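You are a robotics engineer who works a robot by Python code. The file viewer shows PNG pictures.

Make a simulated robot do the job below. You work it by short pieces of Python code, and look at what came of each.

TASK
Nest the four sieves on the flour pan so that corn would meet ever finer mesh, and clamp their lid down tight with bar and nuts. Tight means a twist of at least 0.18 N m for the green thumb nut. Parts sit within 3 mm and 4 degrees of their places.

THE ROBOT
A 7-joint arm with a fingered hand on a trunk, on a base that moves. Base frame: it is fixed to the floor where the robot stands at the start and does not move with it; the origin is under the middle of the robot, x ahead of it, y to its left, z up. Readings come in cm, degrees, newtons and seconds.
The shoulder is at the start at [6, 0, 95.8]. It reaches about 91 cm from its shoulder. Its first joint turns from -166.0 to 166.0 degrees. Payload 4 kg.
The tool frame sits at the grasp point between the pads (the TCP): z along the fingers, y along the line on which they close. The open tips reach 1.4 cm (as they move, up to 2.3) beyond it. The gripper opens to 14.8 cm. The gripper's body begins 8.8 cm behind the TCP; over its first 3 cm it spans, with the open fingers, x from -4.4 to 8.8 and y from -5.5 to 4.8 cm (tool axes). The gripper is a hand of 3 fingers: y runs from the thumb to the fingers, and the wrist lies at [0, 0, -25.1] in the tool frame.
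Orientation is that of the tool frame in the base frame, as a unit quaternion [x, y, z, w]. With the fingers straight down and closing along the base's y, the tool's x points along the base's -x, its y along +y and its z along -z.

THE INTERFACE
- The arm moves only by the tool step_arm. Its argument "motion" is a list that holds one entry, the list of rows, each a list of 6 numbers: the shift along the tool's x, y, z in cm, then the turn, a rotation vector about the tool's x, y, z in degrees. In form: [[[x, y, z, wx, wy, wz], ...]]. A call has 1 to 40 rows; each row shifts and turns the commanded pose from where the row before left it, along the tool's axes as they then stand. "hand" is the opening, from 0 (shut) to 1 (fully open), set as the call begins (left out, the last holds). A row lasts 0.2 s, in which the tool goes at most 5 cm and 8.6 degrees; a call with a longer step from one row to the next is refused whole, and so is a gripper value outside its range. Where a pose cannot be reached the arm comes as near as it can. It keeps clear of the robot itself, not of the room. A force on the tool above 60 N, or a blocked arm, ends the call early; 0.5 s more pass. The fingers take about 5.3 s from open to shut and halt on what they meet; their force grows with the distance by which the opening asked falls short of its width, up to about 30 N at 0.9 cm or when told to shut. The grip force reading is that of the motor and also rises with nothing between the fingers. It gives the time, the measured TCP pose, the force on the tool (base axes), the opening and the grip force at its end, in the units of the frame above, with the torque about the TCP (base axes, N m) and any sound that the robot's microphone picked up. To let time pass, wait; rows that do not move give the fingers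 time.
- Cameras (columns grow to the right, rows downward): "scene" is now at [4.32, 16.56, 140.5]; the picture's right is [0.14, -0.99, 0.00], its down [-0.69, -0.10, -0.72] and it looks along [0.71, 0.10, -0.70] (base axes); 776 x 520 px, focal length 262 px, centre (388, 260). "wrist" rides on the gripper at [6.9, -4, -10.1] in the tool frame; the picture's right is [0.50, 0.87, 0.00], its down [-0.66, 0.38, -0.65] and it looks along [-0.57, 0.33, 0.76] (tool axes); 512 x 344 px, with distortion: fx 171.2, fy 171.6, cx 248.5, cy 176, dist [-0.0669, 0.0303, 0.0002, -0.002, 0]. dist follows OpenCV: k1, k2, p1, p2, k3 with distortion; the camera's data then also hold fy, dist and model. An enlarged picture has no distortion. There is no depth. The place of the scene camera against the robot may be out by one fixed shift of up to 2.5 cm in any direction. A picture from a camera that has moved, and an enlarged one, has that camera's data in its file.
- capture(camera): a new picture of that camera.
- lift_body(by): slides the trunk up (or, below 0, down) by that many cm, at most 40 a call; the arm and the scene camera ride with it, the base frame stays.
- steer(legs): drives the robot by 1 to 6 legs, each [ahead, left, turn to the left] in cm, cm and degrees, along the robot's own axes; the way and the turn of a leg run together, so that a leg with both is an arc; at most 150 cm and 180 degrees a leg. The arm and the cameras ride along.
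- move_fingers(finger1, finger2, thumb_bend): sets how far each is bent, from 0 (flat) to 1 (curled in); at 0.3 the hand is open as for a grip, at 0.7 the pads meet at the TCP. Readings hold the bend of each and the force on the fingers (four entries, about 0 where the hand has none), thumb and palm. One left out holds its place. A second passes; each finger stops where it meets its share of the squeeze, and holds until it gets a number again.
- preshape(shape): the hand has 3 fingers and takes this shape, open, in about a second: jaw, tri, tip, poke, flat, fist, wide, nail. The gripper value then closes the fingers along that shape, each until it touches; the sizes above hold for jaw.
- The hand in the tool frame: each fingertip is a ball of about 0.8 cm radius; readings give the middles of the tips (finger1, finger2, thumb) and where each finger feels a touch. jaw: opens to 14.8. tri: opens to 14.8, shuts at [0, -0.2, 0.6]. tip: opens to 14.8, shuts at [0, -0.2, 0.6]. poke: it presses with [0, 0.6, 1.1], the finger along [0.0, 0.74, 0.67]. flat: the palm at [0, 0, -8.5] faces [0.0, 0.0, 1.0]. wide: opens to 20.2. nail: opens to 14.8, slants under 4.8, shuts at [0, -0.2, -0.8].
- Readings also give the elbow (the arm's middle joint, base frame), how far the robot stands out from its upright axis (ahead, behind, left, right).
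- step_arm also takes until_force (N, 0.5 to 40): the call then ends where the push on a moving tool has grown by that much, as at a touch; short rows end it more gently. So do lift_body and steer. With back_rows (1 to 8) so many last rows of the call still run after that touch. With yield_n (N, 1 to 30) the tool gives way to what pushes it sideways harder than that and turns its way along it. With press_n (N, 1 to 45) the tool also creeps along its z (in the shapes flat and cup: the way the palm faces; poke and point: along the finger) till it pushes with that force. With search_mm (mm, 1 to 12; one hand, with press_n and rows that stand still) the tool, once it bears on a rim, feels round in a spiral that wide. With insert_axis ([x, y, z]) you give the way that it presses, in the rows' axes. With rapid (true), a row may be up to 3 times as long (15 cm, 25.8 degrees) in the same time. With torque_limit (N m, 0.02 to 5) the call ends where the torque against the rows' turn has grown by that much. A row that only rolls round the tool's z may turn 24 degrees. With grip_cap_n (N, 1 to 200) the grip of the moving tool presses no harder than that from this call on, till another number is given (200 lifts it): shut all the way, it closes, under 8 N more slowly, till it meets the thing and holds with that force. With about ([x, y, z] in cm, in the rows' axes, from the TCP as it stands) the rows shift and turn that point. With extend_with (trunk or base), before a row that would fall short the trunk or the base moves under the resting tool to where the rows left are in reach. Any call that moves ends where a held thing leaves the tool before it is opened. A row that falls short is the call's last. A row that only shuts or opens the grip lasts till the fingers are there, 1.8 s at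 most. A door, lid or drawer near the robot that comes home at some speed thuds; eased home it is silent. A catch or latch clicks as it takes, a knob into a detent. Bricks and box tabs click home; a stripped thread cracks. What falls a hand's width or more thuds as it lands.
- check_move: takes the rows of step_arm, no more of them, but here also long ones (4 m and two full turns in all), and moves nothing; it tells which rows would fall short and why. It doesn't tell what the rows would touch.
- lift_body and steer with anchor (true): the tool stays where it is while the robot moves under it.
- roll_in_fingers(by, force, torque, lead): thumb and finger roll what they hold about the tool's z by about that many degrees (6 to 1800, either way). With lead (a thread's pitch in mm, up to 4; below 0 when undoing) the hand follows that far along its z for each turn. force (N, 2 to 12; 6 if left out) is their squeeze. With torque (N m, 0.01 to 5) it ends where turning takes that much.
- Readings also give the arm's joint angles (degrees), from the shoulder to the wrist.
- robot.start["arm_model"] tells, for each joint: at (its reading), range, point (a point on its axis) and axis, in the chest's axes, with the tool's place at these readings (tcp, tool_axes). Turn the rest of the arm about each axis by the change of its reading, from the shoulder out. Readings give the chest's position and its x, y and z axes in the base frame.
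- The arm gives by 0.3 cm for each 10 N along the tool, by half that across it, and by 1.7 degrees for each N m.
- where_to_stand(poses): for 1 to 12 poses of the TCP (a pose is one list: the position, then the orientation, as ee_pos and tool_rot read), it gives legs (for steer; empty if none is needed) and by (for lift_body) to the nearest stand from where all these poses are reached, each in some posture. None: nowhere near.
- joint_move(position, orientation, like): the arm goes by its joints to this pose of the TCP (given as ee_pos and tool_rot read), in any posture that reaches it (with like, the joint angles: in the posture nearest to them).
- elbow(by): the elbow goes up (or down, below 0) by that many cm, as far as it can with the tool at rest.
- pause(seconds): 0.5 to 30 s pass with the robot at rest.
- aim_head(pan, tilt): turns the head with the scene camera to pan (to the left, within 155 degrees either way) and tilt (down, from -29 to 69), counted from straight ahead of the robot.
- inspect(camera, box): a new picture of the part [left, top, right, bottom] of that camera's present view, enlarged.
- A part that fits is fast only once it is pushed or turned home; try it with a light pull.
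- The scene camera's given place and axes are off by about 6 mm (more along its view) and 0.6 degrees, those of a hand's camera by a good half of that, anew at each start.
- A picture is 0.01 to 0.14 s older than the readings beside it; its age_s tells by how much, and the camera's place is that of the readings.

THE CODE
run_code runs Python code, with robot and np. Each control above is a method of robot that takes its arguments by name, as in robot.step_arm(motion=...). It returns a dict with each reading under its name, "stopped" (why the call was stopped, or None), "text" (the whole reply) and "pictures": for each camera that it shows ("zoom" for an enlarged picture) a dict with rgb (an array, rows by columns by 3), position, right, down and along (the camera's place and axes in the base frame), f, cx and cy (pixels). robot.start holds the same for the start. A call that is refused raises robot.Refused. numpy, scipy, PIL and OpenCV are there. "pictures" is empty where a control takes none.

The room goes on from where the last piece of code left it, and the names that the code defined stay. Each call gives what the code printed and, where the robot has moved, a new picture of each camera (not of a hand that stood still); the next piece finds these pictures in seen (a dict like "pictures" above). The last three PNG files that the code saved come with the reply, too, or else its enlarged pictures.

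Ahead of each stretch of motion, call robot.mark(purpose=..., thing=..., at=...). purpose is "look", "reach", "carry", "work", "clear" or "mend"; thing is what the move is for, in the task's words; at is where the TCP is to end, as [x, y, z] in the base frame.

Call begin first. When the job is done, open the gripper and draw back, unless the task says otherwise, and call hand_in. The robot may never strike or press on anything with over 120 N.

Request:
begin()

```text
The code runs in /workdir/runs/start0.
time: 0.0
ee_pos: [38.48, -9.78, 102.39]
tool_rot: [0.001, 1.0, -0.001, 0.0]
ft_force: [0.1, -0.4, 0.7]
torque: [-0.03, -0.01, -0.01]
finger_gap: 14.81
grasp_force: 0.2
shape: jaw
bend: [0.3, 0.3, 0.3]
finger forces: [0.1, 0.0, 0.0, 0.0, 0.0, 0.1]
fingertips: [[7.07, 4.09, 0.68], [-7.1, 4.09, 0.65], [-0.01, -8.28, 0.64]]
joint angles: [-1.0, -4.1, -17.0, 104.1, -1.2, 79.8, -105.7]
elbow: [6.96, -0.75, 129.44]
trunk travel left (down, up): [-39.3, 19.7]
robot x, y, heading: [0.02, 0.36, 0.0]
stands out: [46.6, 28.5, 33.6, 26.1]
chest position: [0.02, 0.01, 95.82]
chest axes: [[1.0, 0.0, 0.0], [0.0, 1.0, 0.0], [0.0, 0.0, 1.0]]
head pan, tilt: [8.1, 44.1]
at 0 s; pictures: scene, wrist
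```

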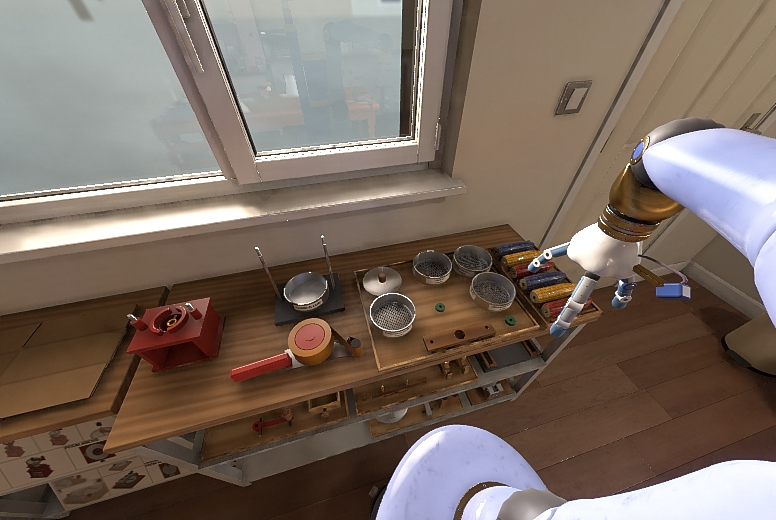

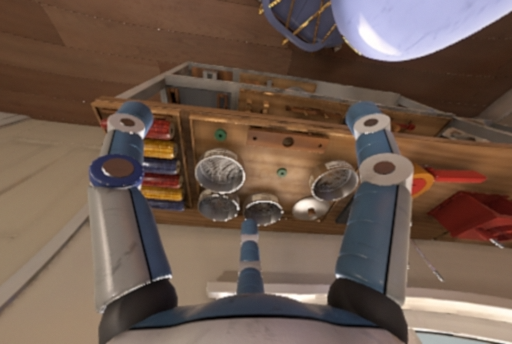

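```python
print(robot.start.keys())
for k,v in robot.start.items():
    if k not in('pictures','text'): print(k,v)
for k,v in robot.start['pictures'].items():
    print(k,{a:b for a,b in v.items() if a!='rgb'})
r=robot.inspect(camera='scene',box=[350,230,550,370])
print(r['text']); print({a:b for a,b in r['pictures']['zoom'].items() if a!='rgb'}, r['pictures']['zoom']['rgb'].shape)
r=robot.inspect(camera='scene',box=[220,220,400,390])
r=robot.inspect(camera='wrist',box=[180,105,380,240])
```

```text
dict_keys(['stopped', 'text', 'time', 'ee_pos', 'tool_rot', 'ft_force', 'torque', 'finger_gap', 'grasp_force', 'shape', 'bend', 'finger forces', 'fingertips', 'joint angles', 'elbow', 'trunk travel left (down, up)', 'robot x, y, heading', 'stands out', 'chest position', 'chest axes', 'head pan, tilt', 'pictures', 'arm_model'])
stopped None
time 0.0
ee_pos [38.48, -9.78, 102.39]
tool_rot [0.001, 1.0, -0.001, 0.0]
ft_force [0.1, -0.4, 0.7]
torque [-0.03, -0.01, -0.01]
finger_gap 14.81
grasp_force 0.2
shape jaw
bend [0.3, 0.3, 0.3]
finger forces [0.1, 0.0, 0.0, 0.0, 0.0, 0.1]
fingertips [[7.07, 4.09, 0.68], [-7.1, 4.09, 0.65], [-0.01, -8.28, 0.64]]
joint angles [-1.0, -4.1, -17.0, 104.1, -1.2, 79.8, -105.7]
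elbow [6.96, -0.75, 129.44]
trunk travel left (down, up) [-39.3, 19.7]
robot x, y, heading [0.02, 0.36, 0.0]
stands out [46.6, 28.5, 33.6, 26.1]
chest position [0.02, 0.01, 95.82]
chest axes [[1.0, 0.0, 0.0], [0.0, 1.0, 0.0], [0.0, 0.0, 1.0]]
head pan, tilt [8.1, 44.1]
arm_model {'at': [-1.02, -4.1, -16.99, 104.12, -1.21, 79.8, -105.72], 'range': [[-164.0, 164.0], [-84.0, 118.0], [-147.0, 147.0], [2.0, 147.0], [-164.0, 164.0], [-115.0, 115.0], [-172.0, 172.0]], 'point': [[6.0, 0.0, -16.17], [6.0, 0.0, 0.02], [5.28, -0.02, 10.09], [7.1, -1.05, 33.84], [17.5, -4.06, 35.6], [38.33, -9.93, 31.71], [38.33, -9.93, 24.71]], 'axis': [[0.0, 0.0, -1.0], [-0.0178, 0.9998, 0.0], [-0.0714, -0.0013, 0.9974], [0.2745, 0.9614, 0.0209], [0.9474, -0.2667, -0.1771], [0.2709, 0.9626, 0.0001], [-0.0001, 0.0001, -1.0]], 'slides': [False, False, False, False, False, False, False], 'tcp': [38.33, -9.92, 6.64], 'tool_axes': [[-1.0, 0.0001, 0.0001], [0.0001, 1.0, 0.0001], [-0.0001, 0.0001, -1.0]]}
scene {'position': array([  4.32,  16.56, 140.5 ]), 'right': array([ 0.1402, -0.9901,  0.    ]), 'down': array([-0.6889, -0.0975, -0.7182]), 'along': array([ 0.7112,  0.1006, -0.6958]), 'f': 262.5, 'cx': 388.0, 'cy': 260.0, 'age_s': 0.137}
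wrist {'position': array([ 31.49, -13.88, 112.46]), 'right': array([-5.010e-01,  8.654e-01,  3.000e-04]), 'down': array([0.6552, 0.3792, 0.6534]), 'along': array([ 0.5654,  0.3276, -0.757 ]), 'f': 171.2, 'cx': 248.5, 'cy': 176.0, 'fy': 171.6, 'dist': array([-0.0669,  0.0303,  0.0002, -0.002 ,  0.    ]), 'model': 'radial', 'age_s': 0.117}
3.71 times; it has an f, cx and cy of its own
{'position': array([  4.32,  16.56, 140.5 ]), 'right': array([ 0.1402, -0.9901,  0.    ]), 'down': array([-0.6889, -0.0975, -0.7182]), 'along': array([ 0.7112,  0.1006, -0.6958]), 'f': 975.1, 'cx': 157.7, 'cy': 111.4, 'age_s': 0.137} (520, 776, 3)
at 0 s; pictures: 002_zoom.png, 003_zoom.png, 004_zoom.png
```

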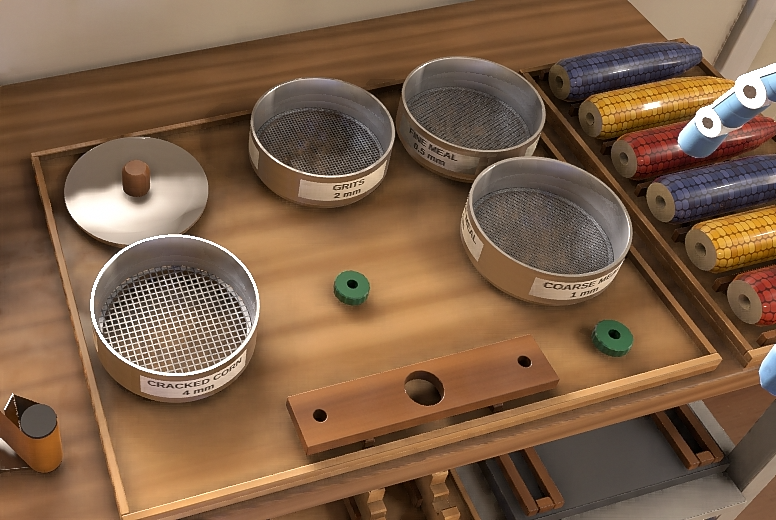

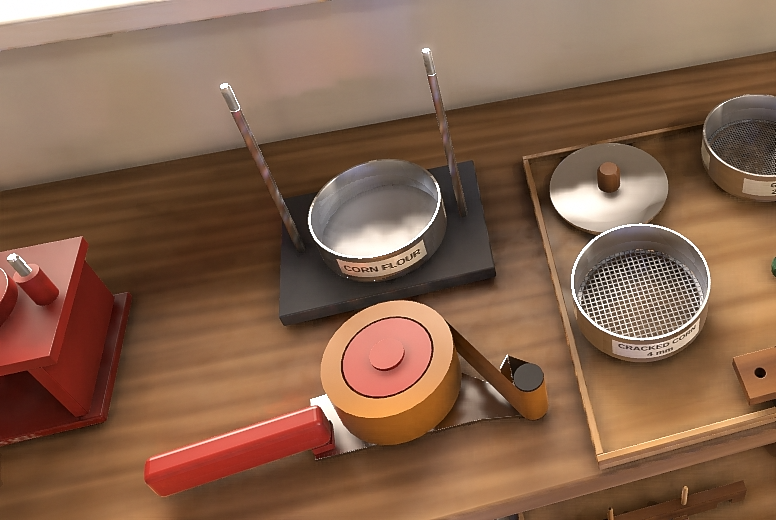

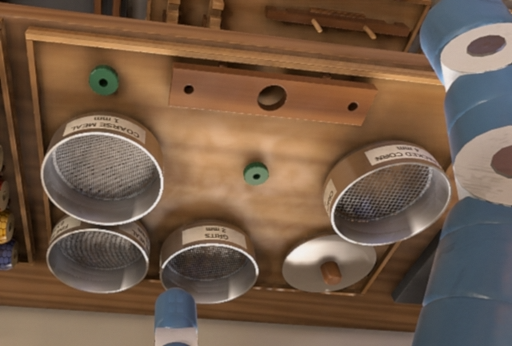

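```python
import cv2, os
from PIL import Image
from scipy.spatial.transform import Rotation as Rot
from scipy.optimize import least_squares
P={}
def zoom(name,cam,box):
    r=robot.inspect(camera=cam,box=[float(b) for b in box]); p=r['pictures']['zoom']; P[name]=p; return p
def ray(p,u,v):
    fx=p['f']; fy=p.get('fy',fx)
    x=(u-p['cx'])/fx; y=(v-p['cy'])/fy
    if 'dist' in p and p['dist'] is not None:
        K=np.array([[fx,0,p['cx']],[0,fy,p['cy']],[0,0,1.]])
        x,y=cv2.undistortPoints(np.array([[[u,v]]],float),K,np.array(p['dist'],float))[0,0]
    d=x*np.array(p['right'])+y*np.array(p['down'])+np.array(p['along'])
    return np.array(p['position'],float),d/np.linalg.norm(d)
def onz(p,u,v,z):
    o,d=ray(p,u,v); return o+d*(z-o[2])/d[2]
def proj(p,X):
    X=np.atleast_2d(X)-np.array(p['position'])
    z=X@np.array(p['along']); x=X@np.array(p['right'])/z; y=X@np.array(p['down'])/z
    if 'dist' in p and p['dist'] is not None:
        k1,k2,p1,p2,k3=p['dist']; r2=x*x+y*y; s=1+k1*r2+k2*r2**2+k3*r2**3
        x,y=x*s+2*p1*x*y+p2*(r2+2*x*x), y*s+p1*(r2+2*y*y)+2*p2*x*y
    return np.stack([p['f']*x+p['cx'],p.get('fy',p['f'])*y+p['cy']],1)
def tri(*obs):
    A=np.zeros((3,3));b=np.zeros(3);R=[]
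    for p,u,v in obs:
        o,d=ray(p,u,v);M=np.eye(3)-np.outer(d,d);A+=M;b+=M@o;R.append((o,M))
    X=np.linalg.solve(A,b)
    return X,[round(float(np.linalg.norm(M@(X-o))),2) for o,M in R]
def save(name,img): Image.fromarray(np.asarray(img).astype(np.uint8)).save(name+'.png')
np.set_printoptions(precision=2,suppress=True,linewidth=150)
a=zoom('s_tray','scene',[350,230,550,370]); w=zoom('w_tray','wrist',[180,105,380,240])
for n,(ua,uw) in {'nutA':((352,284),(256,173)),'nutB':((613,335),(103,82)),'barL':((320,415),(352,106)),'barC':((424,388),(272,97)),'barR':((524,361),(188,89)),'knob':((136,167),(333,277))}.items():
    print(n,tri((a,*ua),(w,*uw)))
zoom('s_bar','scene',[410,285,540,372])
zoom('s_pan','scene',[235,228,385,329])
zoom('s_sv','scene',[400,232,530,319])
```

```text
nutA (array([51.48,  7.93, 78.01]), [0.23, 0.23])
nutB (array([ 48.72, -10.6 ,  79.59]), [0.51, 0.51])
barL (array([40.15, 10.3 , 78.25]), [0.57, 0.57])
barC (array([42.95,  3.11, 78.75]), [0.53, 0.53])
barR (array([45.76, -3.97, 79.36]), [0.53, 0.53])
knob (array([59.78, 26.27, 79.43]), [0.02, 0.02])
at 0 s; pictures: 007_zoom.png, 008_zoom.png, 009_zoom.png
```

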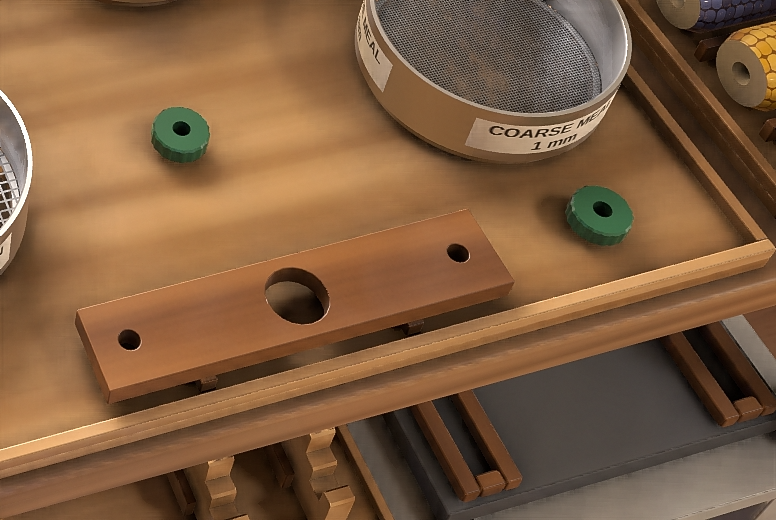

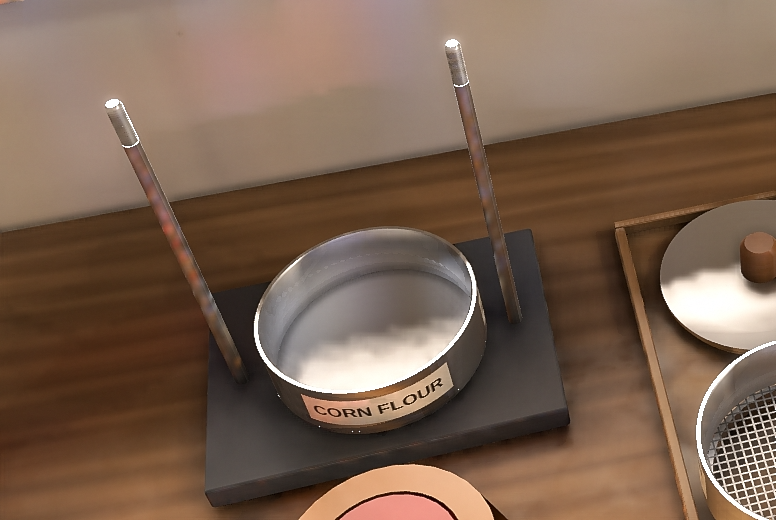

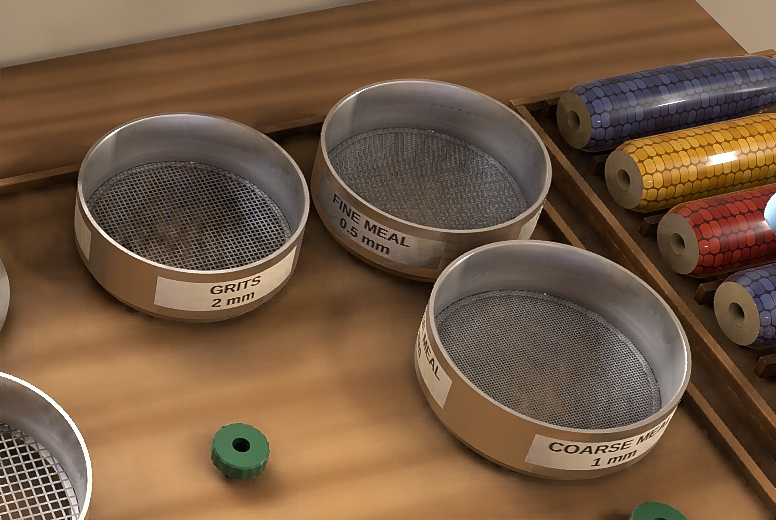

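```python
import time
print({a:b for a,b in P['w_tray'].items() if a!='rgb'})
t=time.time()
zoom('s_hand','scene',[515,235,695,355])
print(time.time()-t); t=time.time()
zoom('w_full','wrist',[0,0,512,344]); print({a:b for a,b in P['w_full'].items() if a!='rgb'})
print(time.time()-t)
zoom('s_wide','scene',[120,130,620,465])
```

```text
{'position': array([ 31.49, -13.88, 112.46]), 'right': array([-0.5 ,  0.87,  0.  ]), 'down': array([0.66, 0.38, 0.65]), 'along': array([ 0.57,  0.33, -0.76]), 'f': 422.6, 'cx': 172.6, 'cy': 181.8, 'age_s': 0.117}
1.246483564376831
{'position': array([ 31.49, -13.88, 112.46]), 'right': array([-0.5 ,  0.87,  0.  ]), 'down': array([0.66, 0.38, 0.65]), 'along': array([ 0.57,  0.33, -0.76]), 'f': 166.0, 'cx': 248.6, 'cy': 176.9, 'age_s': 0.117}
0.6220376491546631
at 0 s; pictures: 010_zoom.png, 011_zoom.png, 012_zoom.png
```

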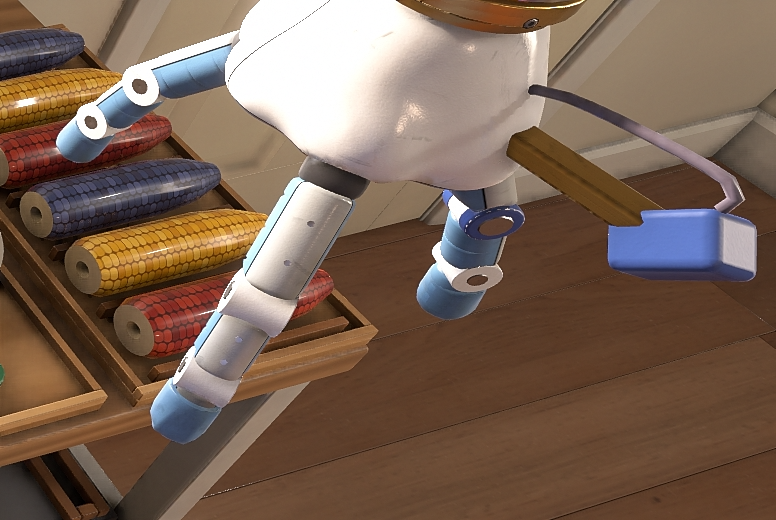

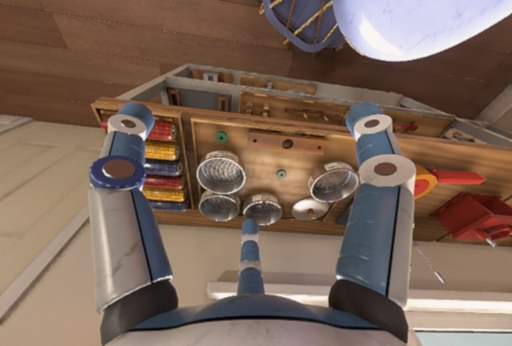

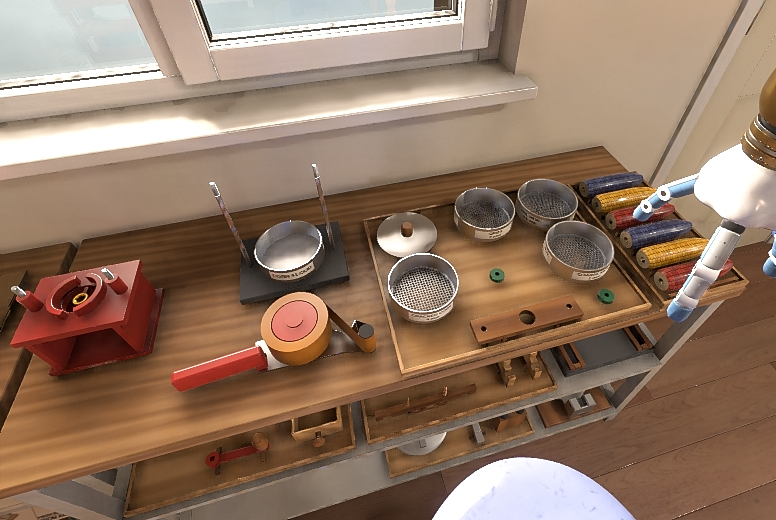

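```python
import pickle
STATE={'last':robot.start}
def mosaic(name,cam,box,mag=5.0):
    W,H,f0=(776,520,262.5) if cam=='scene' else (512,344,171.2)
    tw,th=W/mag,H/mag
    l,t,r,b=box
    nx=max(1,int(np.ceil((r-l-tw)/(tw*0.95)))+1); ny=max(1,int(np.ceil((b-t-th)/(th*0.95)))+1)
    xs=np.linspace(l,max(l,r-tw),nx); ys=np.linspace(t,max(t,b-th),ny)
    tiles=[]
    for y in ys:
        for x in xs:
            x=min(max(x,0),W-tw); y=min(max(y,0),H-th)
            tiles.append(robot.inspect(camera=cam,box=[float(x),float(y),float(x+tw),float(y+th)])['pictures']['zoom'])
    F=f0*mag
    ext=np.array([[(0-p['cx'])/p['f'],(0-p['cy'])/p['f'],(p['rgb'].shape[1]-p['cx'])/p['f'],(p['rgb'].shape[0]-p['cy'])/p['f']] for p in tiles])
    x0,y0=ext[:,0].min(),ext[:,1].min(); x1,y1=ext[:,2].max(),ext[:,3].max()
    Wm,Hm=int((x1-x0)*F),int((y1-y0)*F); cx,cy=-x0*F,-y0*F
    acc=np.zeros((Hm,Wm,3),np.float32); wt=np.zeros((Hm,Wm),np.float32)
    for p in tiles:
        s=F/p['f']; M=np.array([[s,0,cx-s*(p['cx']-0.5)],[0,s,cy-s*(p['cy']-0.5)]])
        h,w=p['rgb'].shape[:2]
        m=np.outer(np.minimum(np.arange(h),np.arange(h)[::-1]).clip(0,25),np.minimum(np.arange(w),np.arange(w)[::-1]).clip(0,25)).astype(np.float32)
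        mw=cv2.warpAffine(m,M,(Wm,Hm)); acc+=cv2.warpAffine(p['rgb'].astype(np.float32),M,(Wm,Hm),flags=cv2.INTER_CUBIC)*mw[...,None]; wt+=mw
    img=(acc/np.maximum(wt,1e-6)[...,None]).clip(0,255).astype(np.uint8)
    p=tiles[0]; L=STATE['last']
    q={'rgb':img,'f':F,'cx':cx,'cy':cy,'cam':cam,'ee_pos':np.array(L['ee_pos']),'tool_rot':np.array(L['tool_rot']),'tips':np.array(L['fingertips']),'base':np.array(L['robot x, y, heading'])}
    for k in('position','right','down','along'): q[k]=np.array(p[k],float)
    P[name]=q; return q
def crop(p,u,v,w=400,h=None,s=2):
    h=h or int(w*0.67)
    M=np.array([[s,0,-s*(u-w/2)],[0,s,-s*(v-h/2)]],float)
    q=dict(p); q['rgb']=cv2.warpAffine(p['rgb'],M,(int(w*s),int(h*s)),flags=cv2.INTER_CUBIC if s>=1 else cv2.INTER_AREA)
    q['f']=p['f']*s; q['cx']=s*p['cx']+M[0,2]; q['cy']=s*p['cy']+M[1,2]
    return q
t=time.time()
S0=mosaic('S0','scene',[225,160,650,380],5.5)
W0=mosaic('W0','wrist',[85,85,460,310],5)
print(time.time()-t,S0['rgb'].shape,W0['rgb'].shape)
save('S0',S0['rgb']); save('W0',W0['rgb'])
```

```text
23.703598260879517 (1210, 2337, 3) (1170, 1941, 3)
at 0 s; pictures: W0.png
```

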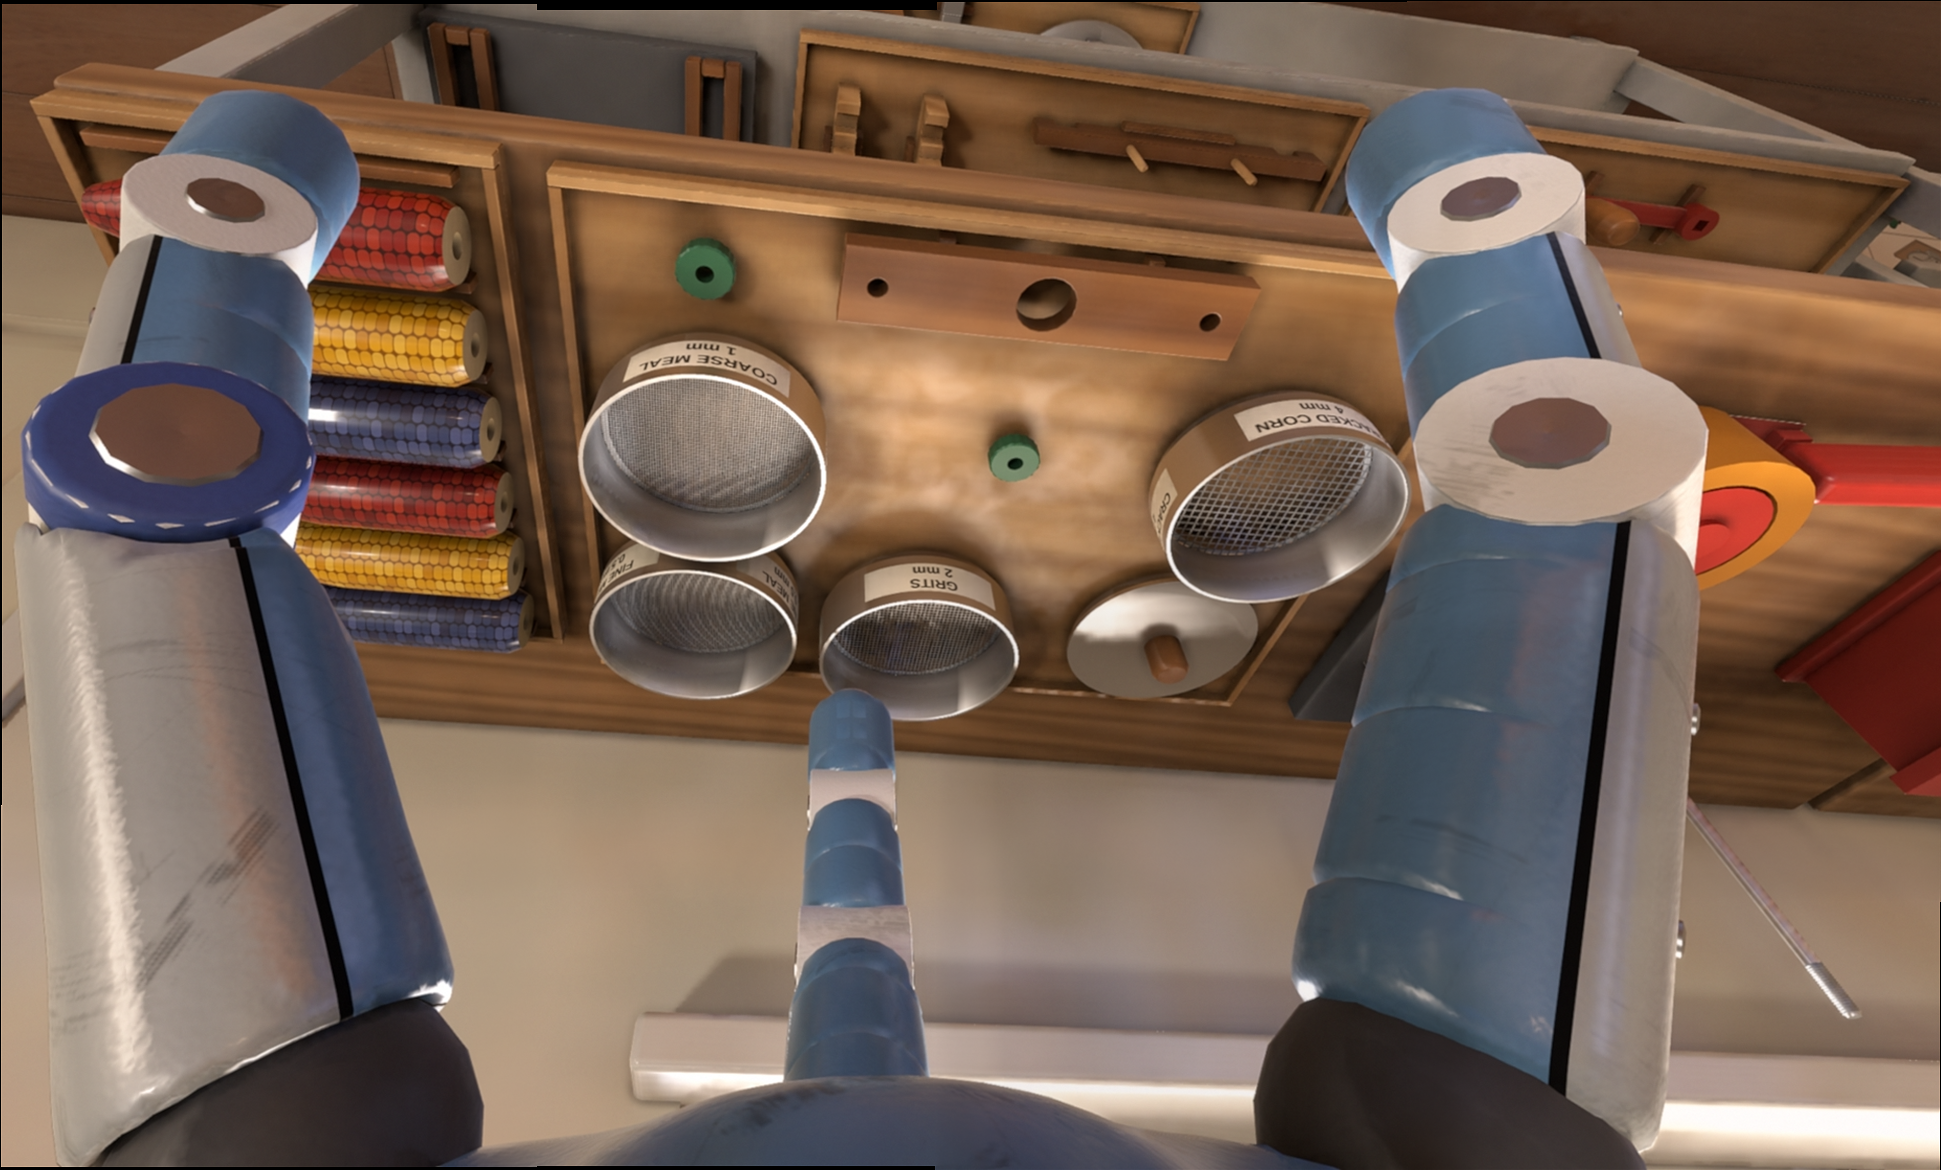

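View /workdir/runs/start0/S0.png

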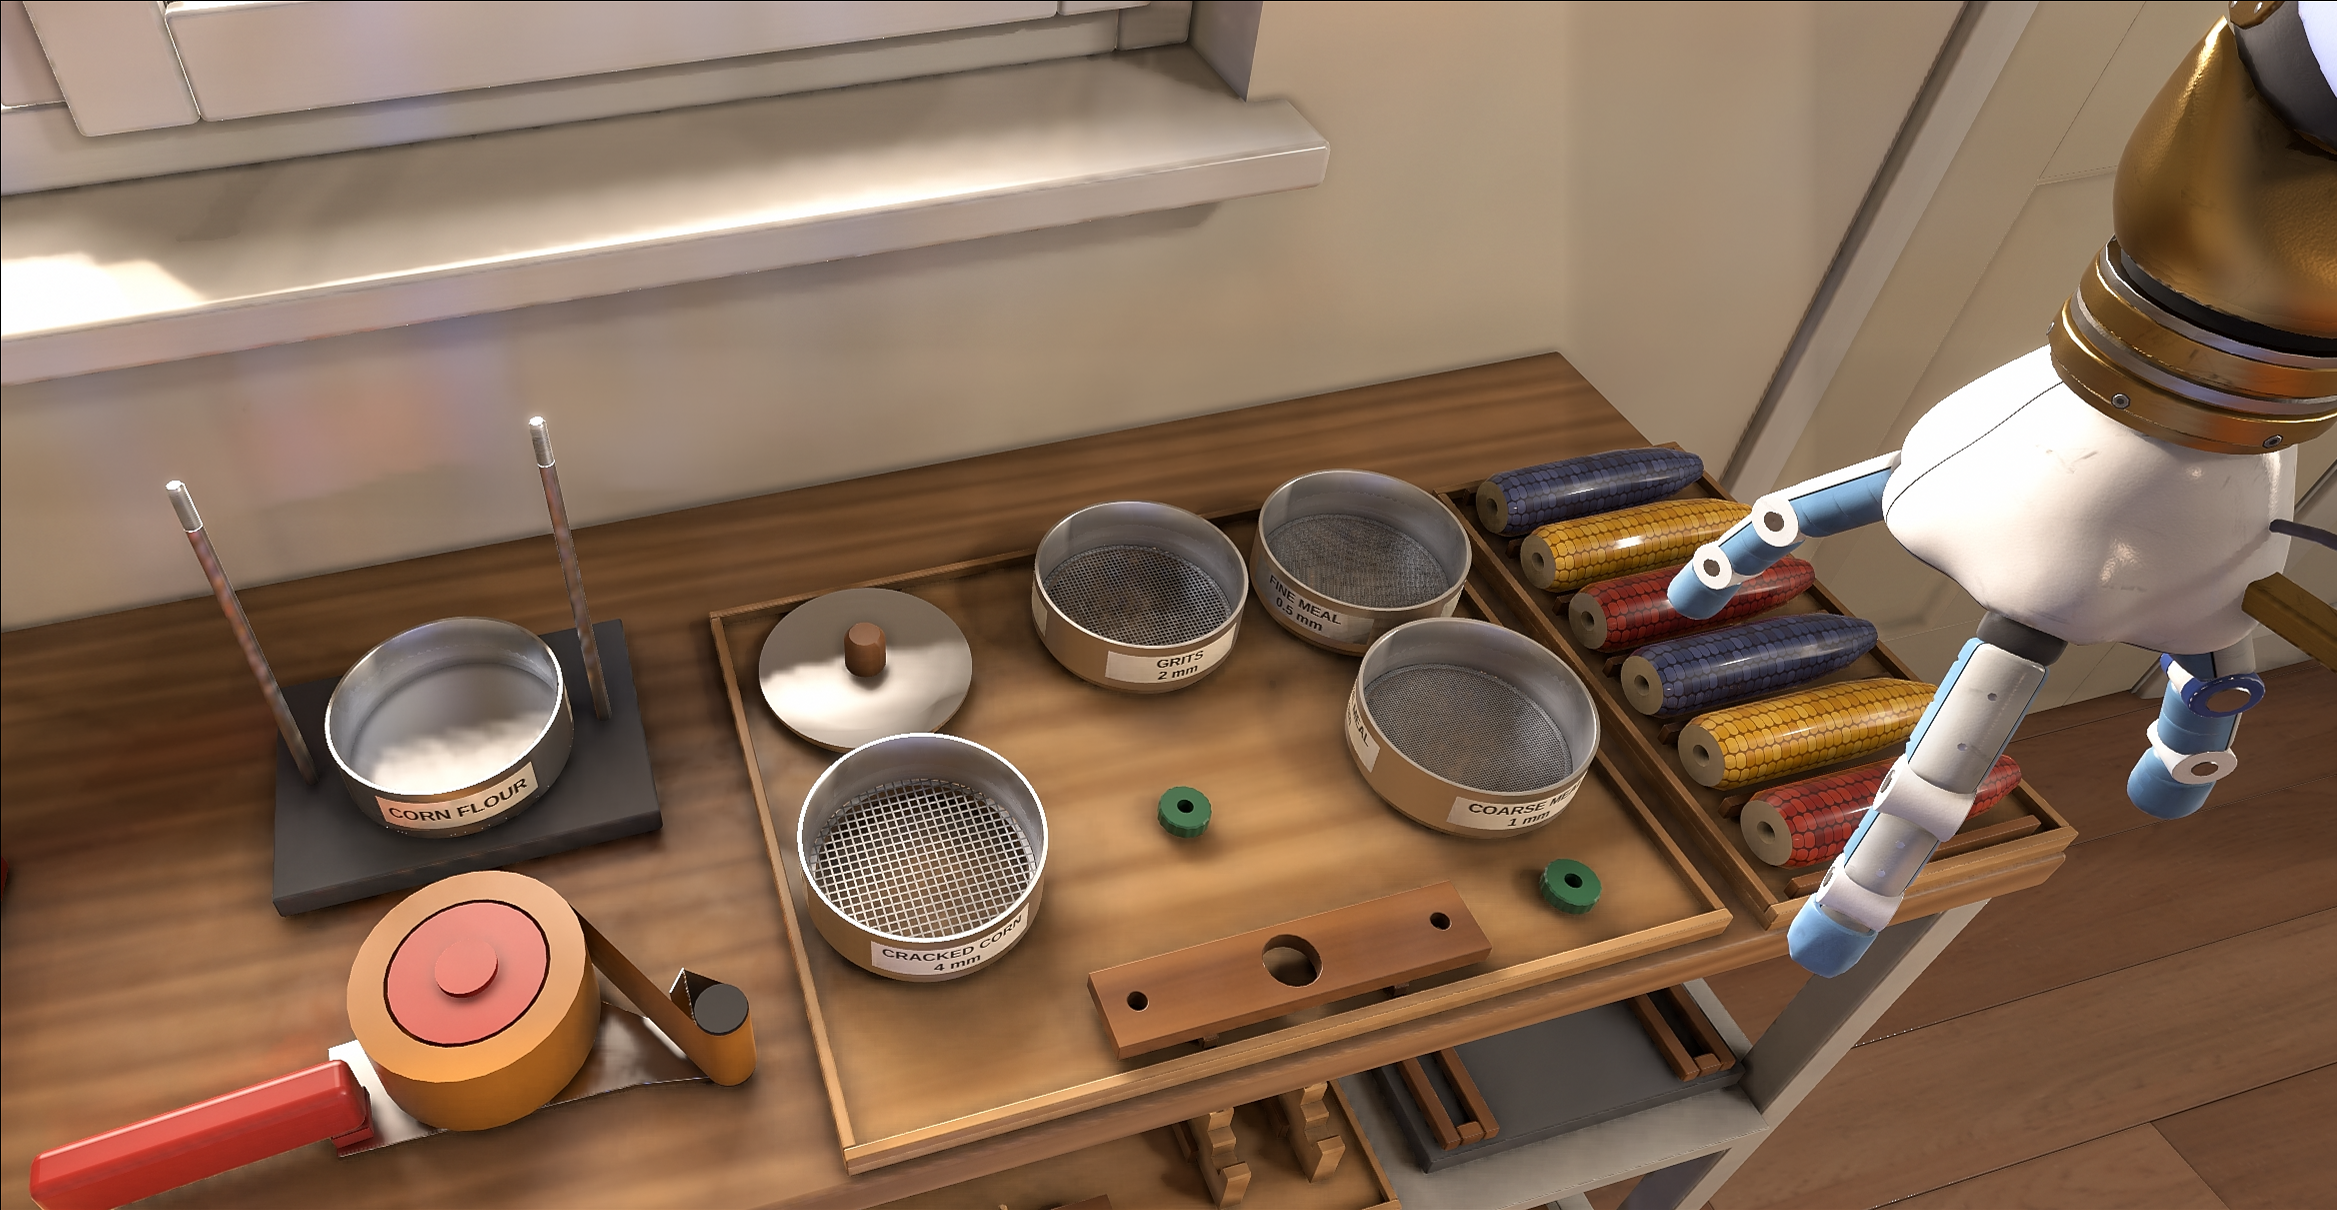

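```python
def corr(p,d):
    # d: shift (3, camera axes), rotation (3, deg, camera axes)
    Rm=np.stack([p['right'],p['down'],p['along']],1); U,_,Vt=np.linalg.svd(Rm); Rm=U@Vt
    q=dict(p); q['position']=np.array(p['position'])+Rm@d[:3]; R2=Rm@Rot.from_rotvec(np.radians(d[3:6])).as_matrix()
    q['right'],q['down'],q['along']=R2.T; return q
C={'nutA':((1185,806),(1015,463)),'nutB':((1573,881),(704,274)),'barL':((1137,1000),(1210,322)),'barC':((1292,960),(1046,304.5)),'barR':((1440,920),(877,287)),
'bFL':((1087,973),(1227,360)),'bFR':((1452,880),(837,320)),'bNL':((1118,1046),(1259,289)),'bNR':((1491,948),(843,249)),'knob':((865,638),(1170,669)),
'trFR':((1733,916),(548,169)),'trBL':((710,614),(1230,706)),'postL':((175,486),(1853,1014)),
'c1':((1767,829),(456,246)),'c2':((1701,752),(474,342)),'c3':((1642,682),(490,427)),'c4':((1588,618),(504,500)),'c5':((1538,561),(516,566)),'c6':((1493,508),(526,623))}
names=list(C)
X0=np.array([tri((S0,*C[n][0]),(W0,*C[n][1]))[0] for n in names])
tips=S0['ee_pos']+Rot.from_quat(S0['tool_rot']).apply(S0['tips'])
print('tips in scene',proj(S0,tips),'in wrist',proj(W0,tips))
tipsS=np.array([(1825,940),(1695,592),(2163,785)])
def res(x):
    s=corr(S0,x[:6]); w=corr(W0,x[6:12]); X=x[12:].reshape(-1,3); D=dict(zip(names,X))
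    r=[(proj(s,X)-np.array([C[n][0] for n in names])).ravel(),(proj(w,X)-np.array([C[n][1] for n in names])).ravel()]
    r.append(x[:3]/1.5); r.append(x[3:6]/0.6); r.append(x[6:9]/0.3); r.append(x[9:12]/0.35)
    r.append((proj(s,tips)-tipsS).ravel()/6)
    for g in(['nutA','nutB'],['barL','barC','barR','bFL','bFR','bNL','bNR'],['trFR','trBL'],['c1','c2','c3','c4','c5','c6']):
        z=np.array([D[n][2] for n in g]); r.append((z-z.mean())/0.02)
    return np.concatenate(r)
o=least_squares(res,np.r_[np.zeros(12),X0.ravel()])
print(o.cost,o.x[:12]); D=dict(zip(names,o.x[12:].reshape(-1,3)))
for n in names: print(n,D[n])
dS,dW=o.x[:6].copy(),o.x[6:12].copy()
s=corr(S0,dS); w=corr(W0,dW)
print(proj(s,tips)-tipsS)
print('sill',tri((s,1327,146),(w,636,1097)),tri((s,1322,182),(w,630,1057)))
print('bar',np.linalg.norm(D['barL']-D['barR']),np.linalg.norm(D['bFL']-D['bFR']),np.linalg.norm(D['bFL']-D['bNL']))
```

```text
tips in scene [[1743.17  922.77]
 [1639.59  592.42]
 [2077.68  781.86]] in wrist [[1410.51  159.61]
 [ 845.14  717.16]
 [ 273.75  153.66]]
43.786179006143655 [-1.16 -0.11  2.07 -0.09  0.11  0.26 -0.07  0.03 -0.11  0.62  0.1   0.06]
nutA [52.56  9.12 76.33]
nutB [ 50.63 -10.27  76.33]
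barL [40.7  11.5  76.84]
barC [43.84  4.17 76.83]
barR [47.02 -3.15 76.83]
bFL [41.82 13.84 76.83]
bFR [49.43 -3.96 76.84]
bNL [38.3  12.26 76.83]
bNR [46.02 -5.45 76.83]
knob [60.39 27.35 78.21]
trFR [ 49.93 -18.08  75.63]
trBL [63.5  37.34 75.63]
postL [48.44 55.89 96.96]
c1 [ 54.57 -20.41  77.04]
c2 [ 59.22 -18.39  77.03]
c3 [ 63.94 -16.36  77.04]
c4 [ 68.63 -14.33  77.04]
c5 [ 73.34 -12.28  77.04]
c6 [ 78.02 -10.29  77.04]
[[-2.62 -2.18]
 [ 2.9  -0.86]
 [ 0.81  2.3 ]]
sill (array([83.1 ,  3.74, 98.95]), [0.53, 0.53]) (array([83.46,  3.38, 96.84]), [0.87, 0.87])
bar 15.955341738840895 19.367307765700183 3.851088765276153
at 0 s; pictures: none, as the robot has not moved
```

```python
from scipy.ndimage import map_coordinates, gaussian_filter1d
def circ(c,r,n=180,a=None,Rm=None):
    a=np.linspace(0,2*np.pi,n,endpoint=False) if a is None else a
    Q=np.stack([r*np.cos(a),r*np.sin(a),0*a],1)
    if Rm is not None: Q=Q@Rm.T
    return np.array(c)+Q
def cdist(p,c,r,uv,Rm=None):
    # pixel distance of points from the projected circle (Sampson)
    Rm=np.eye(3) if Rm is None else Rm
    A=np.stack([p['right'],p['down'],p['along']]); K=np.array([[p['f'],0,p['cx']],[0,p['f'],p['cy']],[0,0,1]])
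    H=K@A@np.stack([Rm[:,0],Rm[:,1],np.array(c)-p['position']],1); Hi=np.linalg.inv(H)
    Cn=Hi.T@np.diag([1,1,-r*r])@Hi; h=np.c_[uv,np.ones(len(uv))]; g=h@Cn
    return (g*h).sum(1)/(2*np.linalg.norm(g[:,:2],axis=1))
def draw(p,curves,col=(0,255,0),rad=1):
    im=p['rgb'].copy()
    for X in curves:
        for u,v in proj(p,X):
            if abs(u)<1e4 and abs(v)<1e4: cv2.circle(im,(int(round(u*8)),int(round(v*8))),int(rad*8),col,-1,cv2.LINE_AA,3)
    return im
rims={'fine':([(1259,527),(1290,480),(1345,470),(1420,489),(1471,553),(1450,594),(1385,612),(1300,589)],[(591,624),(620,578),(770,586),(797,637),(770,682),(705,699),(625,675)]),
'grits':([(1035,567),(1070,515),(1130,501),(1205,520),(1249,581),(1220,634),(1150,651),(1070,627)],[(821,655),(860,610),(920,598),(990,619),(1019,662),(990,704),(925,721)]),
'coarse':([(1357,688),(1385,635),(1450,617),(1545,647),(1600,727),(1570,783),(1500,799),(1405,765)],[(581,462),(620,397),(705,372),(790,404),(826,475),(790,536),(705,561),(620,532)]),
'crack':([(798,838),(835,763),(918,733),(1010,762),(1048,834),(1010,913),(928,943),(835,914)],[(1167,547),(1220,467),(1322,434),(1385,450),(1409,495),(1350,573),(1250,603),(1190,587)]),
'lid':([(759,672),(790,613),(862,588),(940,611),(972,665),(945,722),(800,735)],[(1068,650),(1100,601),(1160,580),(1257,630),(1220,678),(1145,698),(1090,685)])}
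G={}
for n,(a,b) in rims.items():
    a=np.array(a,float);b=np.array(b,float); c=tri((s,*a.mean(0)),(w,*b.mean(0)))[0]
    o=least_squares(lambda x:np.r_[cdist(s,x[:3],x[3],a),cdist(w,x[:3],x[3],b)],np.r_[c,5.5]); G[n]=o.x; print(n,o.x,np.sqrt(np.mean(o.fun**2)))
pL=D['postL']; pR=onz(s,537,421,pL[2]); print(pL,pR,np.linalg.norm(pL-pR))
for nm,pp,uv in(('Lbase',pL,(312,778)),('Rbase',pR,(603,713)),('Lthread',pL,(193,524)),('Rthread',pR,(545,460))):
    zz=np.linspace(70,100,600); e=np.linalg.norm(proj(s,np.c_[np.tile(pp[:2],(600,1)),zz])-uv,axis=1); print(nm,zz[e.argmin()],e.min())
a=np.array([(326,730),(370,655),(470,617),(535,635),(566,682),(520,760),(420,795),(350,777)],float)
o=least_squares(lambda x:cdist(s,x,G['crack'][3],a),[51,48,80]); G['pan']=np.r_[o.x,G['crack'][3]]; print('pan',o.x,o.fun,(pL+pR)/2)
for uv in[(1558,352),(0,633),(2060,858),(900,1195)]: print('table',onz(s,*uv,74.4))
for uv in[(0,342),(700,243),(1327,146)]: print('sill',onz(s,*uv,99))
```

```text
fine [71.52 -1.19 79.22  6.23] 1.6905321817947114
grits [66.79 11.95 79.39  6.2 ] 1.8586992040187846
coarse [59.25 -5.96 79.35  6.21] 2.361074560696669
crack [47.06 22.41 79.31  6.18] 0.7818711916592718
lid [60.31 27.36 76.01  6.21] 0.9898695446581319
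[48.44 55.89 96.96] [54.96 41.52 96.96] 15.778834995490675
Lbase 75.80968280467445 0.43045574032753364
Rbase 75.80968280467445 0.28516982877669206
Lthread 94.69115191986644 0.43226579061736564
Rthread 94.59098497495826 0.7736035777843724
pan [51.65 48.59 79.61] [ 0.89 -2.45  0.26 -0.3   2.08 -1.98 -1.47  1.82] [51.7  48.71 96.96]
table [ 99.37 -19.06  74.4 ]
table [57.23 80.17 74.4 ]
table [ 56.82 -36.79  74.4 ]
table [31.3  21.41 74.4 ]
sill [54.88 67.21 99.  ]
sill [67.58 36.62 99.  ]
sill [81.98  4.14 99.  ]
at 0 s; pictures: none, as the robot has not moved
```

```python
print(tri((s,1327,146),(w,630,1057)),tri((s,1322,182),(w,638,1015)),tri((s,1290,99),(w,636,1100)))
e=np.array([57.23-99.37,80.17+19.06]); T=e/np.linalg.norm(e); N=np.array([T[1],-T[0]]); print(N,np.degrees(np.arctan2(N[1],N[0])))
nt=lambda X:np.array([np.dot(X[:2],N),np.dot(X[:2],T)])
for n in G: print(n,nt(G[n]))
for n in('nutA','nutB','barC','trFR','trBL','c1','c6'): print(n,nt(D[n]))
print('posts',nt(pL),nt(pR),'edge',nt([31.3,21.41]),nt([56.82,-36.79]),'back',nt([57.23,80.17]),'sill',nt(tri((s,1327,146),(w,630,1057))[0]))
def Q(yaw): return (Rot.from_euler('z',yaw,degrees=True)*Rot.from_quat([0,1,0,0]))
q=list(Q(-6).as_quat())
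poses=[[71.5,-1.2,77.5]+q,[71.5,-1.2,88]+q,[51.7,48.7,103]+q,[51.7,48.7,81]+q,[48.4,55.9,100]+q,[43.8,4.2,76]+q,[50.6,-10.3,76]+q]
print(robot.where_to_stand(poses=poses)['text'])
zoom('s_base','scene',[200,330,480,520])
```

```text
(array([85.47,  3.52, 97.12]), [0.05, 0.05]) (array([84.88,  3.43, 95.17]), [0.02, 0.02]) (array([89.36,  5.58, 98.01]), [0.01, 0.01])
[0.92 0.39] 23.009473187121404
fine [ 65.36 -29.05]
grits [ 66.15 -15.1 ]
coarse [ 52.2  -28.65]
crack [52.08  2.23]
lid [66.2   1.61]
pan [66.53 24.53]
nutA [ 51.94 -12.15]
nutB [ 42.59 -29.25]
barC [ 41.98 -13.3 ]
trFR [ 38.89 -36.16]
trBL [73.04  9.55]
c1 [ 42.25 -40.11]
c6 [ 67.79 -39.97]
posts [66.43 32.51] [66.82 16.74] edge [37.18  7.47] [ 37.92 -56.07] back [84.01 51.42] sill [ 80.05 -30.17]
legs: [[7.5, 7.5, 0.0]]
by: 10.0
at 0 s; pictures: scene, wrist, 042_zoom.png
```

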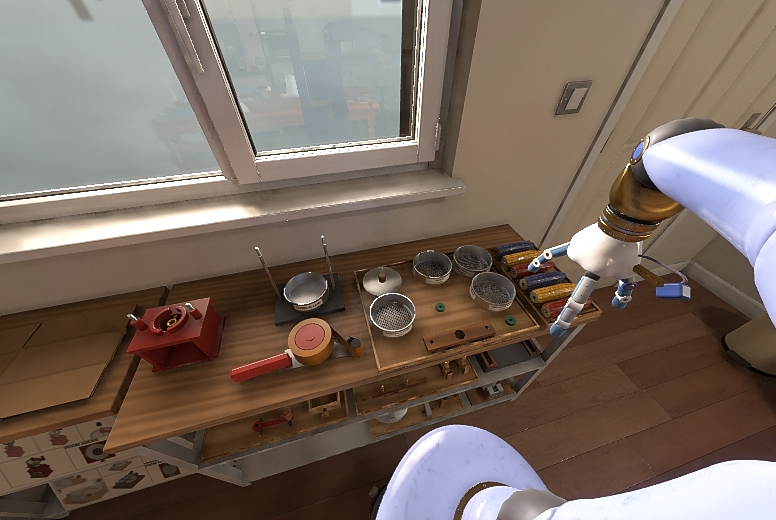

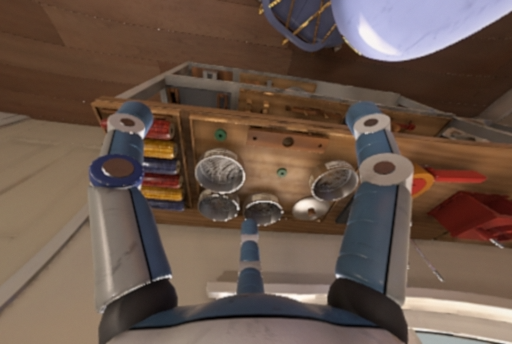

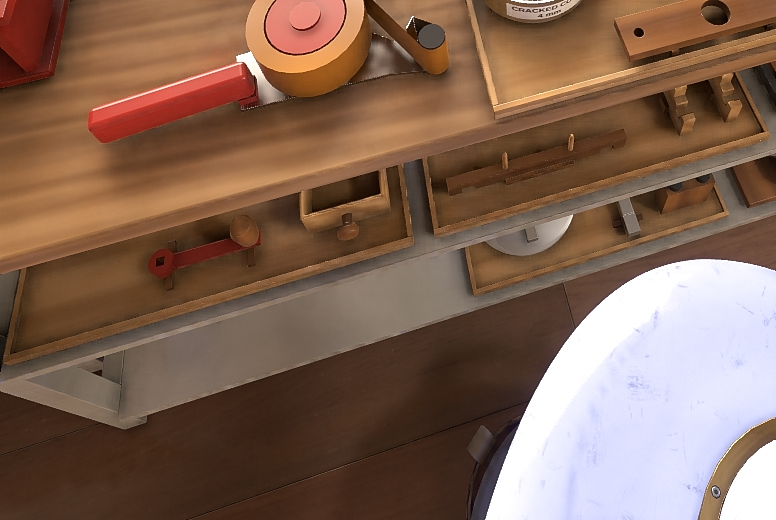

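```python
zb=zoom('w_base','wrist',[240,0,512,120])
zs=zoom('s_base2','scene',[340,390,560,520])
AM=robot.start['arm_model']
def fk(q):
    Rm=np.eye(3); t=np.zeros(3); pts=[]
    for i in range(7):
        a=np.array(AM['axis'][i]); a=a/np.linalg.norm(a); p=np.array(AM['point'][i]); pts.append(Rm@p+t)
        Ri=Rot.from_rotvec(a*np.radians(q[i]-AM['at'][i])).as_matrix()
        t=t+Rm@(p-Ri@p); Rm=Rm@Ri
    return Rm@np.array(AM['tcp'])+t, Rm@np.array(AM['tool_axes']).T, np.array(pts)
for q4 in(2,10,20,30,40,50,60,70):
    qq=list(AM['at']); qq[3]=q4; p=fk(qq)[2]; print(q4,np.linalg.norm(p[5]-p[1]))
s00=corr(robot.start['pictures']['scene'],dS)
for z in(15,25,35): print('base',z,onz(s00,372,488,z),onz(s00,369,515,z))
for z in(70,78,85): print('chest',z,onz(s00,460,425,z),onz(s00,400,465,z),onz(s00,376,519,z),onz(s00,548,488,z))
```

```text
2 66.10577398963665
10 66.37423081770827
20 66.25524064822717
30 65.63220837951772
40 64.50988145172944
50 62.89681245412742
60 60.80529504834333
70 58.25127211976683
base 15 [15.32 25.27 15.  ] [ 8.34 25.04 15.  ]
base 25 [14.54 24.68 25.  ] [ 8.13 24.47 25.  ]
base 35 [13.77 24.09 35.  ] [ 7.92 23.89 35.  ]
chest 70 [24.58  3.98 70.  ] [15.45 16.86 70.  ] [ 6.82 20.49 70.  ] [ 15.81 -12.75  70.  ]
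chest 78 [22.39  5.59 78.  ] [14.32 16.98 78.  ] [ 6.69 20.19 78.  ] [14.64 -9.2  78.  ]
chest 85 [20.48  7.   85.  ] [13.34 17.09 85.  ] [ 6.58 19.93 85.  ] [13.62 -6.1  85.  ]
at 0 s; pictures: 044_zoom.png, 045_zoom.png
```

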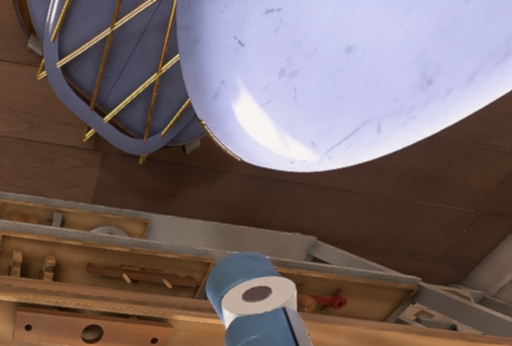

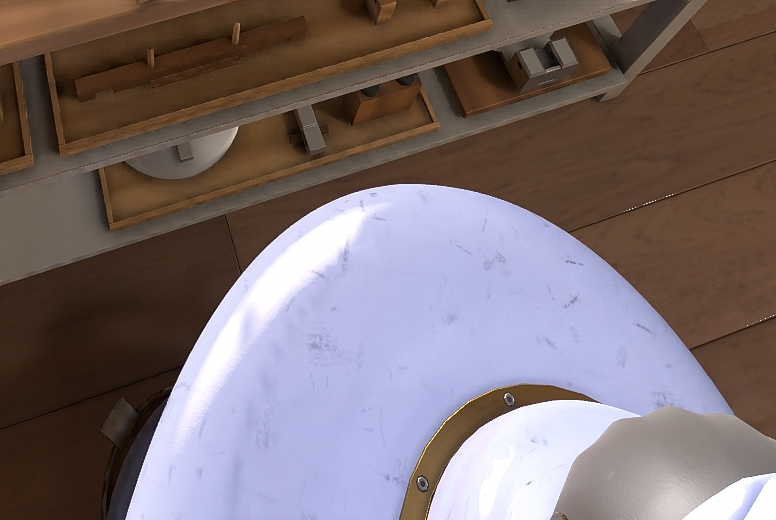

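```python
Rt=Rot.from_quat(S0['tool_rot']); pt=S0['ee_pos']
def infinger(p,u,v,ang,off):
    o,d=ray(p,u,v); o=Rt.inv().apply(o-pt); d=Rt.inv().apply(d)
    er=np.array([np.cos(np.radians(ang)),np.sin(np.radians(ang)),0]); en=np.array([-er[1],er[0],0]); sg=np.sign(o@en)
    X=o+d*(sg*off-o@en)/(d@en); return np.array([X@er,X[2]])
print('f2',infinger(s,1714,568,150,.9),infinger(s,1774,521,150,1.0),infinger(s,1890,485,150,0),infinger(s,1695,592,150,0))
print('f1',infinger(w,1481,199,30,.9),infinger(w,1550,433,30,1.0))
print('th',infinger(w,226,199,-90,.9),infinger(w,178,432,-90,1.1))
zbw=corr(zb,dW)
for z in (15,25,35,45): print(z,onz(zbw,143,162,z),onz(zbw,85,138,z),onz(zbw,40,77,z),onz(zbw,192,150,z))
X=tri((zbw,192,148),(corr(zs,dS),118,420)); print('lug',X)
print('shelf',tri((s,1395,1200),(w,1365,108)))
sb=corr(P['s_base'],dS)
for a,b in(((437,236),(1368,108)),((768,140),(802,31)),((5,368),(1908,180))):
    X=tri((sb,*a),(w,*b)); print(X,nt(X[0]))
```

```text
f2 [ 7.57 -1.44] [ 6.52 -4.61] [ 4.52 -7.48] [8.27 0.76]
f1 [ 7.85 -1.75] [ 6.66 -4.99]
th [ 7.83 -1.79] [ 6.56 -5.03]
15 [21.97 16.56 15.  ] [25.43  1.48 15.  ] [ 22.13 -13.2   15.  ] [14.37 25.04 15.  ]
25 [22.95 13.43 25.  ] [26.05 -0.1  25.  ] [ 23.09 -13.28  25.  ] [16.12 21.04 25.  ]
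35 [23.92 10.3  35.  ] [26.67 -1.69 35.  ] [ 24.05 -13.36  35.  ] [17.88 17.04 35.  ]
45 [24.9   7.17 45.  ] [27.29 -3.27 45.  ] [ 25.01 -13.44  45.  ] [19.63 13.05 45.  ]
lug (array([14.3 , 24.49, 15.74]), [0.08, 0.08])
shelf (array([29.94,  3.3 , 85.69]), [0.88, 0.88])
(array([29.44, 31.04, 44.93]), [0.06, 0.06]) [39.23 17.06]
(array([46.48, -8.72, 43.62]), [0.06, 0.06]) [ 39.38 -26.19]
(array([11.37, 73.08, 45.11]), [0.02, 0.02]) [39.03 62.82]
at 0 s; pictures: none, as the robot has not moved
```

```python
def show(r,keys=('stopped','time','ee_pos','tool_rot','ft_force','torque','finger_gap','grasp_force','finger forces','fingertips','joint angles')):
    STATE['last']=r
    print(r['text'] if keys is None else '; '.join(f'{k}: {r.get(k)}' for k in keys))
robot.mark(purpose='reach',thing='fine meal sieve (0.5 mm)',at=[71.5,-1.2,77.7])
r=robot.steer(legs=[[5.6,5.25,23]],anchor=True); show(r,None)
if not r['stopped']:
    r=robot.lift_body(by=15,anchor=True); show(r,None)
```

```text
time: 3.7
ee_pos: [38.26, -10.05, 102.28]
tool_rot: [0.003, 1.0, 0.002, 0.001]
ft_force: [0.3, 0.1, -0.2]
torque: [0.03, -0.01, 0.02]
finger_gap: 14.81
grasp_force: 0.1
shape: jaw
bend: [0.3, 0.3, 0.3]
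finger forces: [0.1, 0.1, 0.0, 0.0, 0.0, 0.1]
fingertips: [[7.07, 4.09, 0.68], [-7.1, 4.09, 0.65], [-0.01, -8.28, 0.64]]
joint angles: [16.3, -4.9, -37.3, 104.1, -2.7, 79.8, -120.1]
elbow: [9.94, 6.21, 129.57]
trunk travel left (down, up): [-39.3, 19.7]
robot x, y, heading: [4.12, 6.17, 23.0]
stands out: [34.0, 34.9, 33.6, 36.8]
chest position: [4.5, 6.13, 95.84]
chest axes: [[0.922, 0.3873, 0.0001], [-0.3873, 0.922, -0.0001], [-0.0001, 0.0, 1.0]]
head pan, tilt: [8.1, 44.1]
time: 6.5
ee_pos: [38.25, -10.09, 102.26]
tool_rot: [0.002, 1.0, 0.002, 0.0]
ft_force: [0.5, 0.2, -0.1]
torque: [-0.01, -0.04, 0.0]
finger_gap: 14.81
grasp_force: 0.0
shape: jaw
bend: [0.3, 0.3, 0.3]
finger forces: [0.0, 0.0, 0.1, 0.1, 0.0, 0.1]
fingertips: [[7.07, 4.09, 0.68], [-7.1, 4.09, 0.65], [-0.01, -8.28, 0.64]]
joint angles: [19.0, 4.9, -39.0, 123.2, 4.2, 53.2, -127.4]
elbow: [15.6, 6.58, 143.88]
trunk travel left (down, up): [-54.3, 4.7]
robot x, y, heading: [4.12, 6.17, 23.0]
stands out: [34.0, 34.9, 33.6, 36.8]
chest position: [4.44, 6.19, 110.65]
chest axes: [[0.9221, 0.387, 0.0001], [-0.387, 0.9221, 0.0], [-0.0001, 0.0, 1.0]]
head pan, tilt: [8.1, 44.1]
at 7 s; pictures: scene, wrist
```

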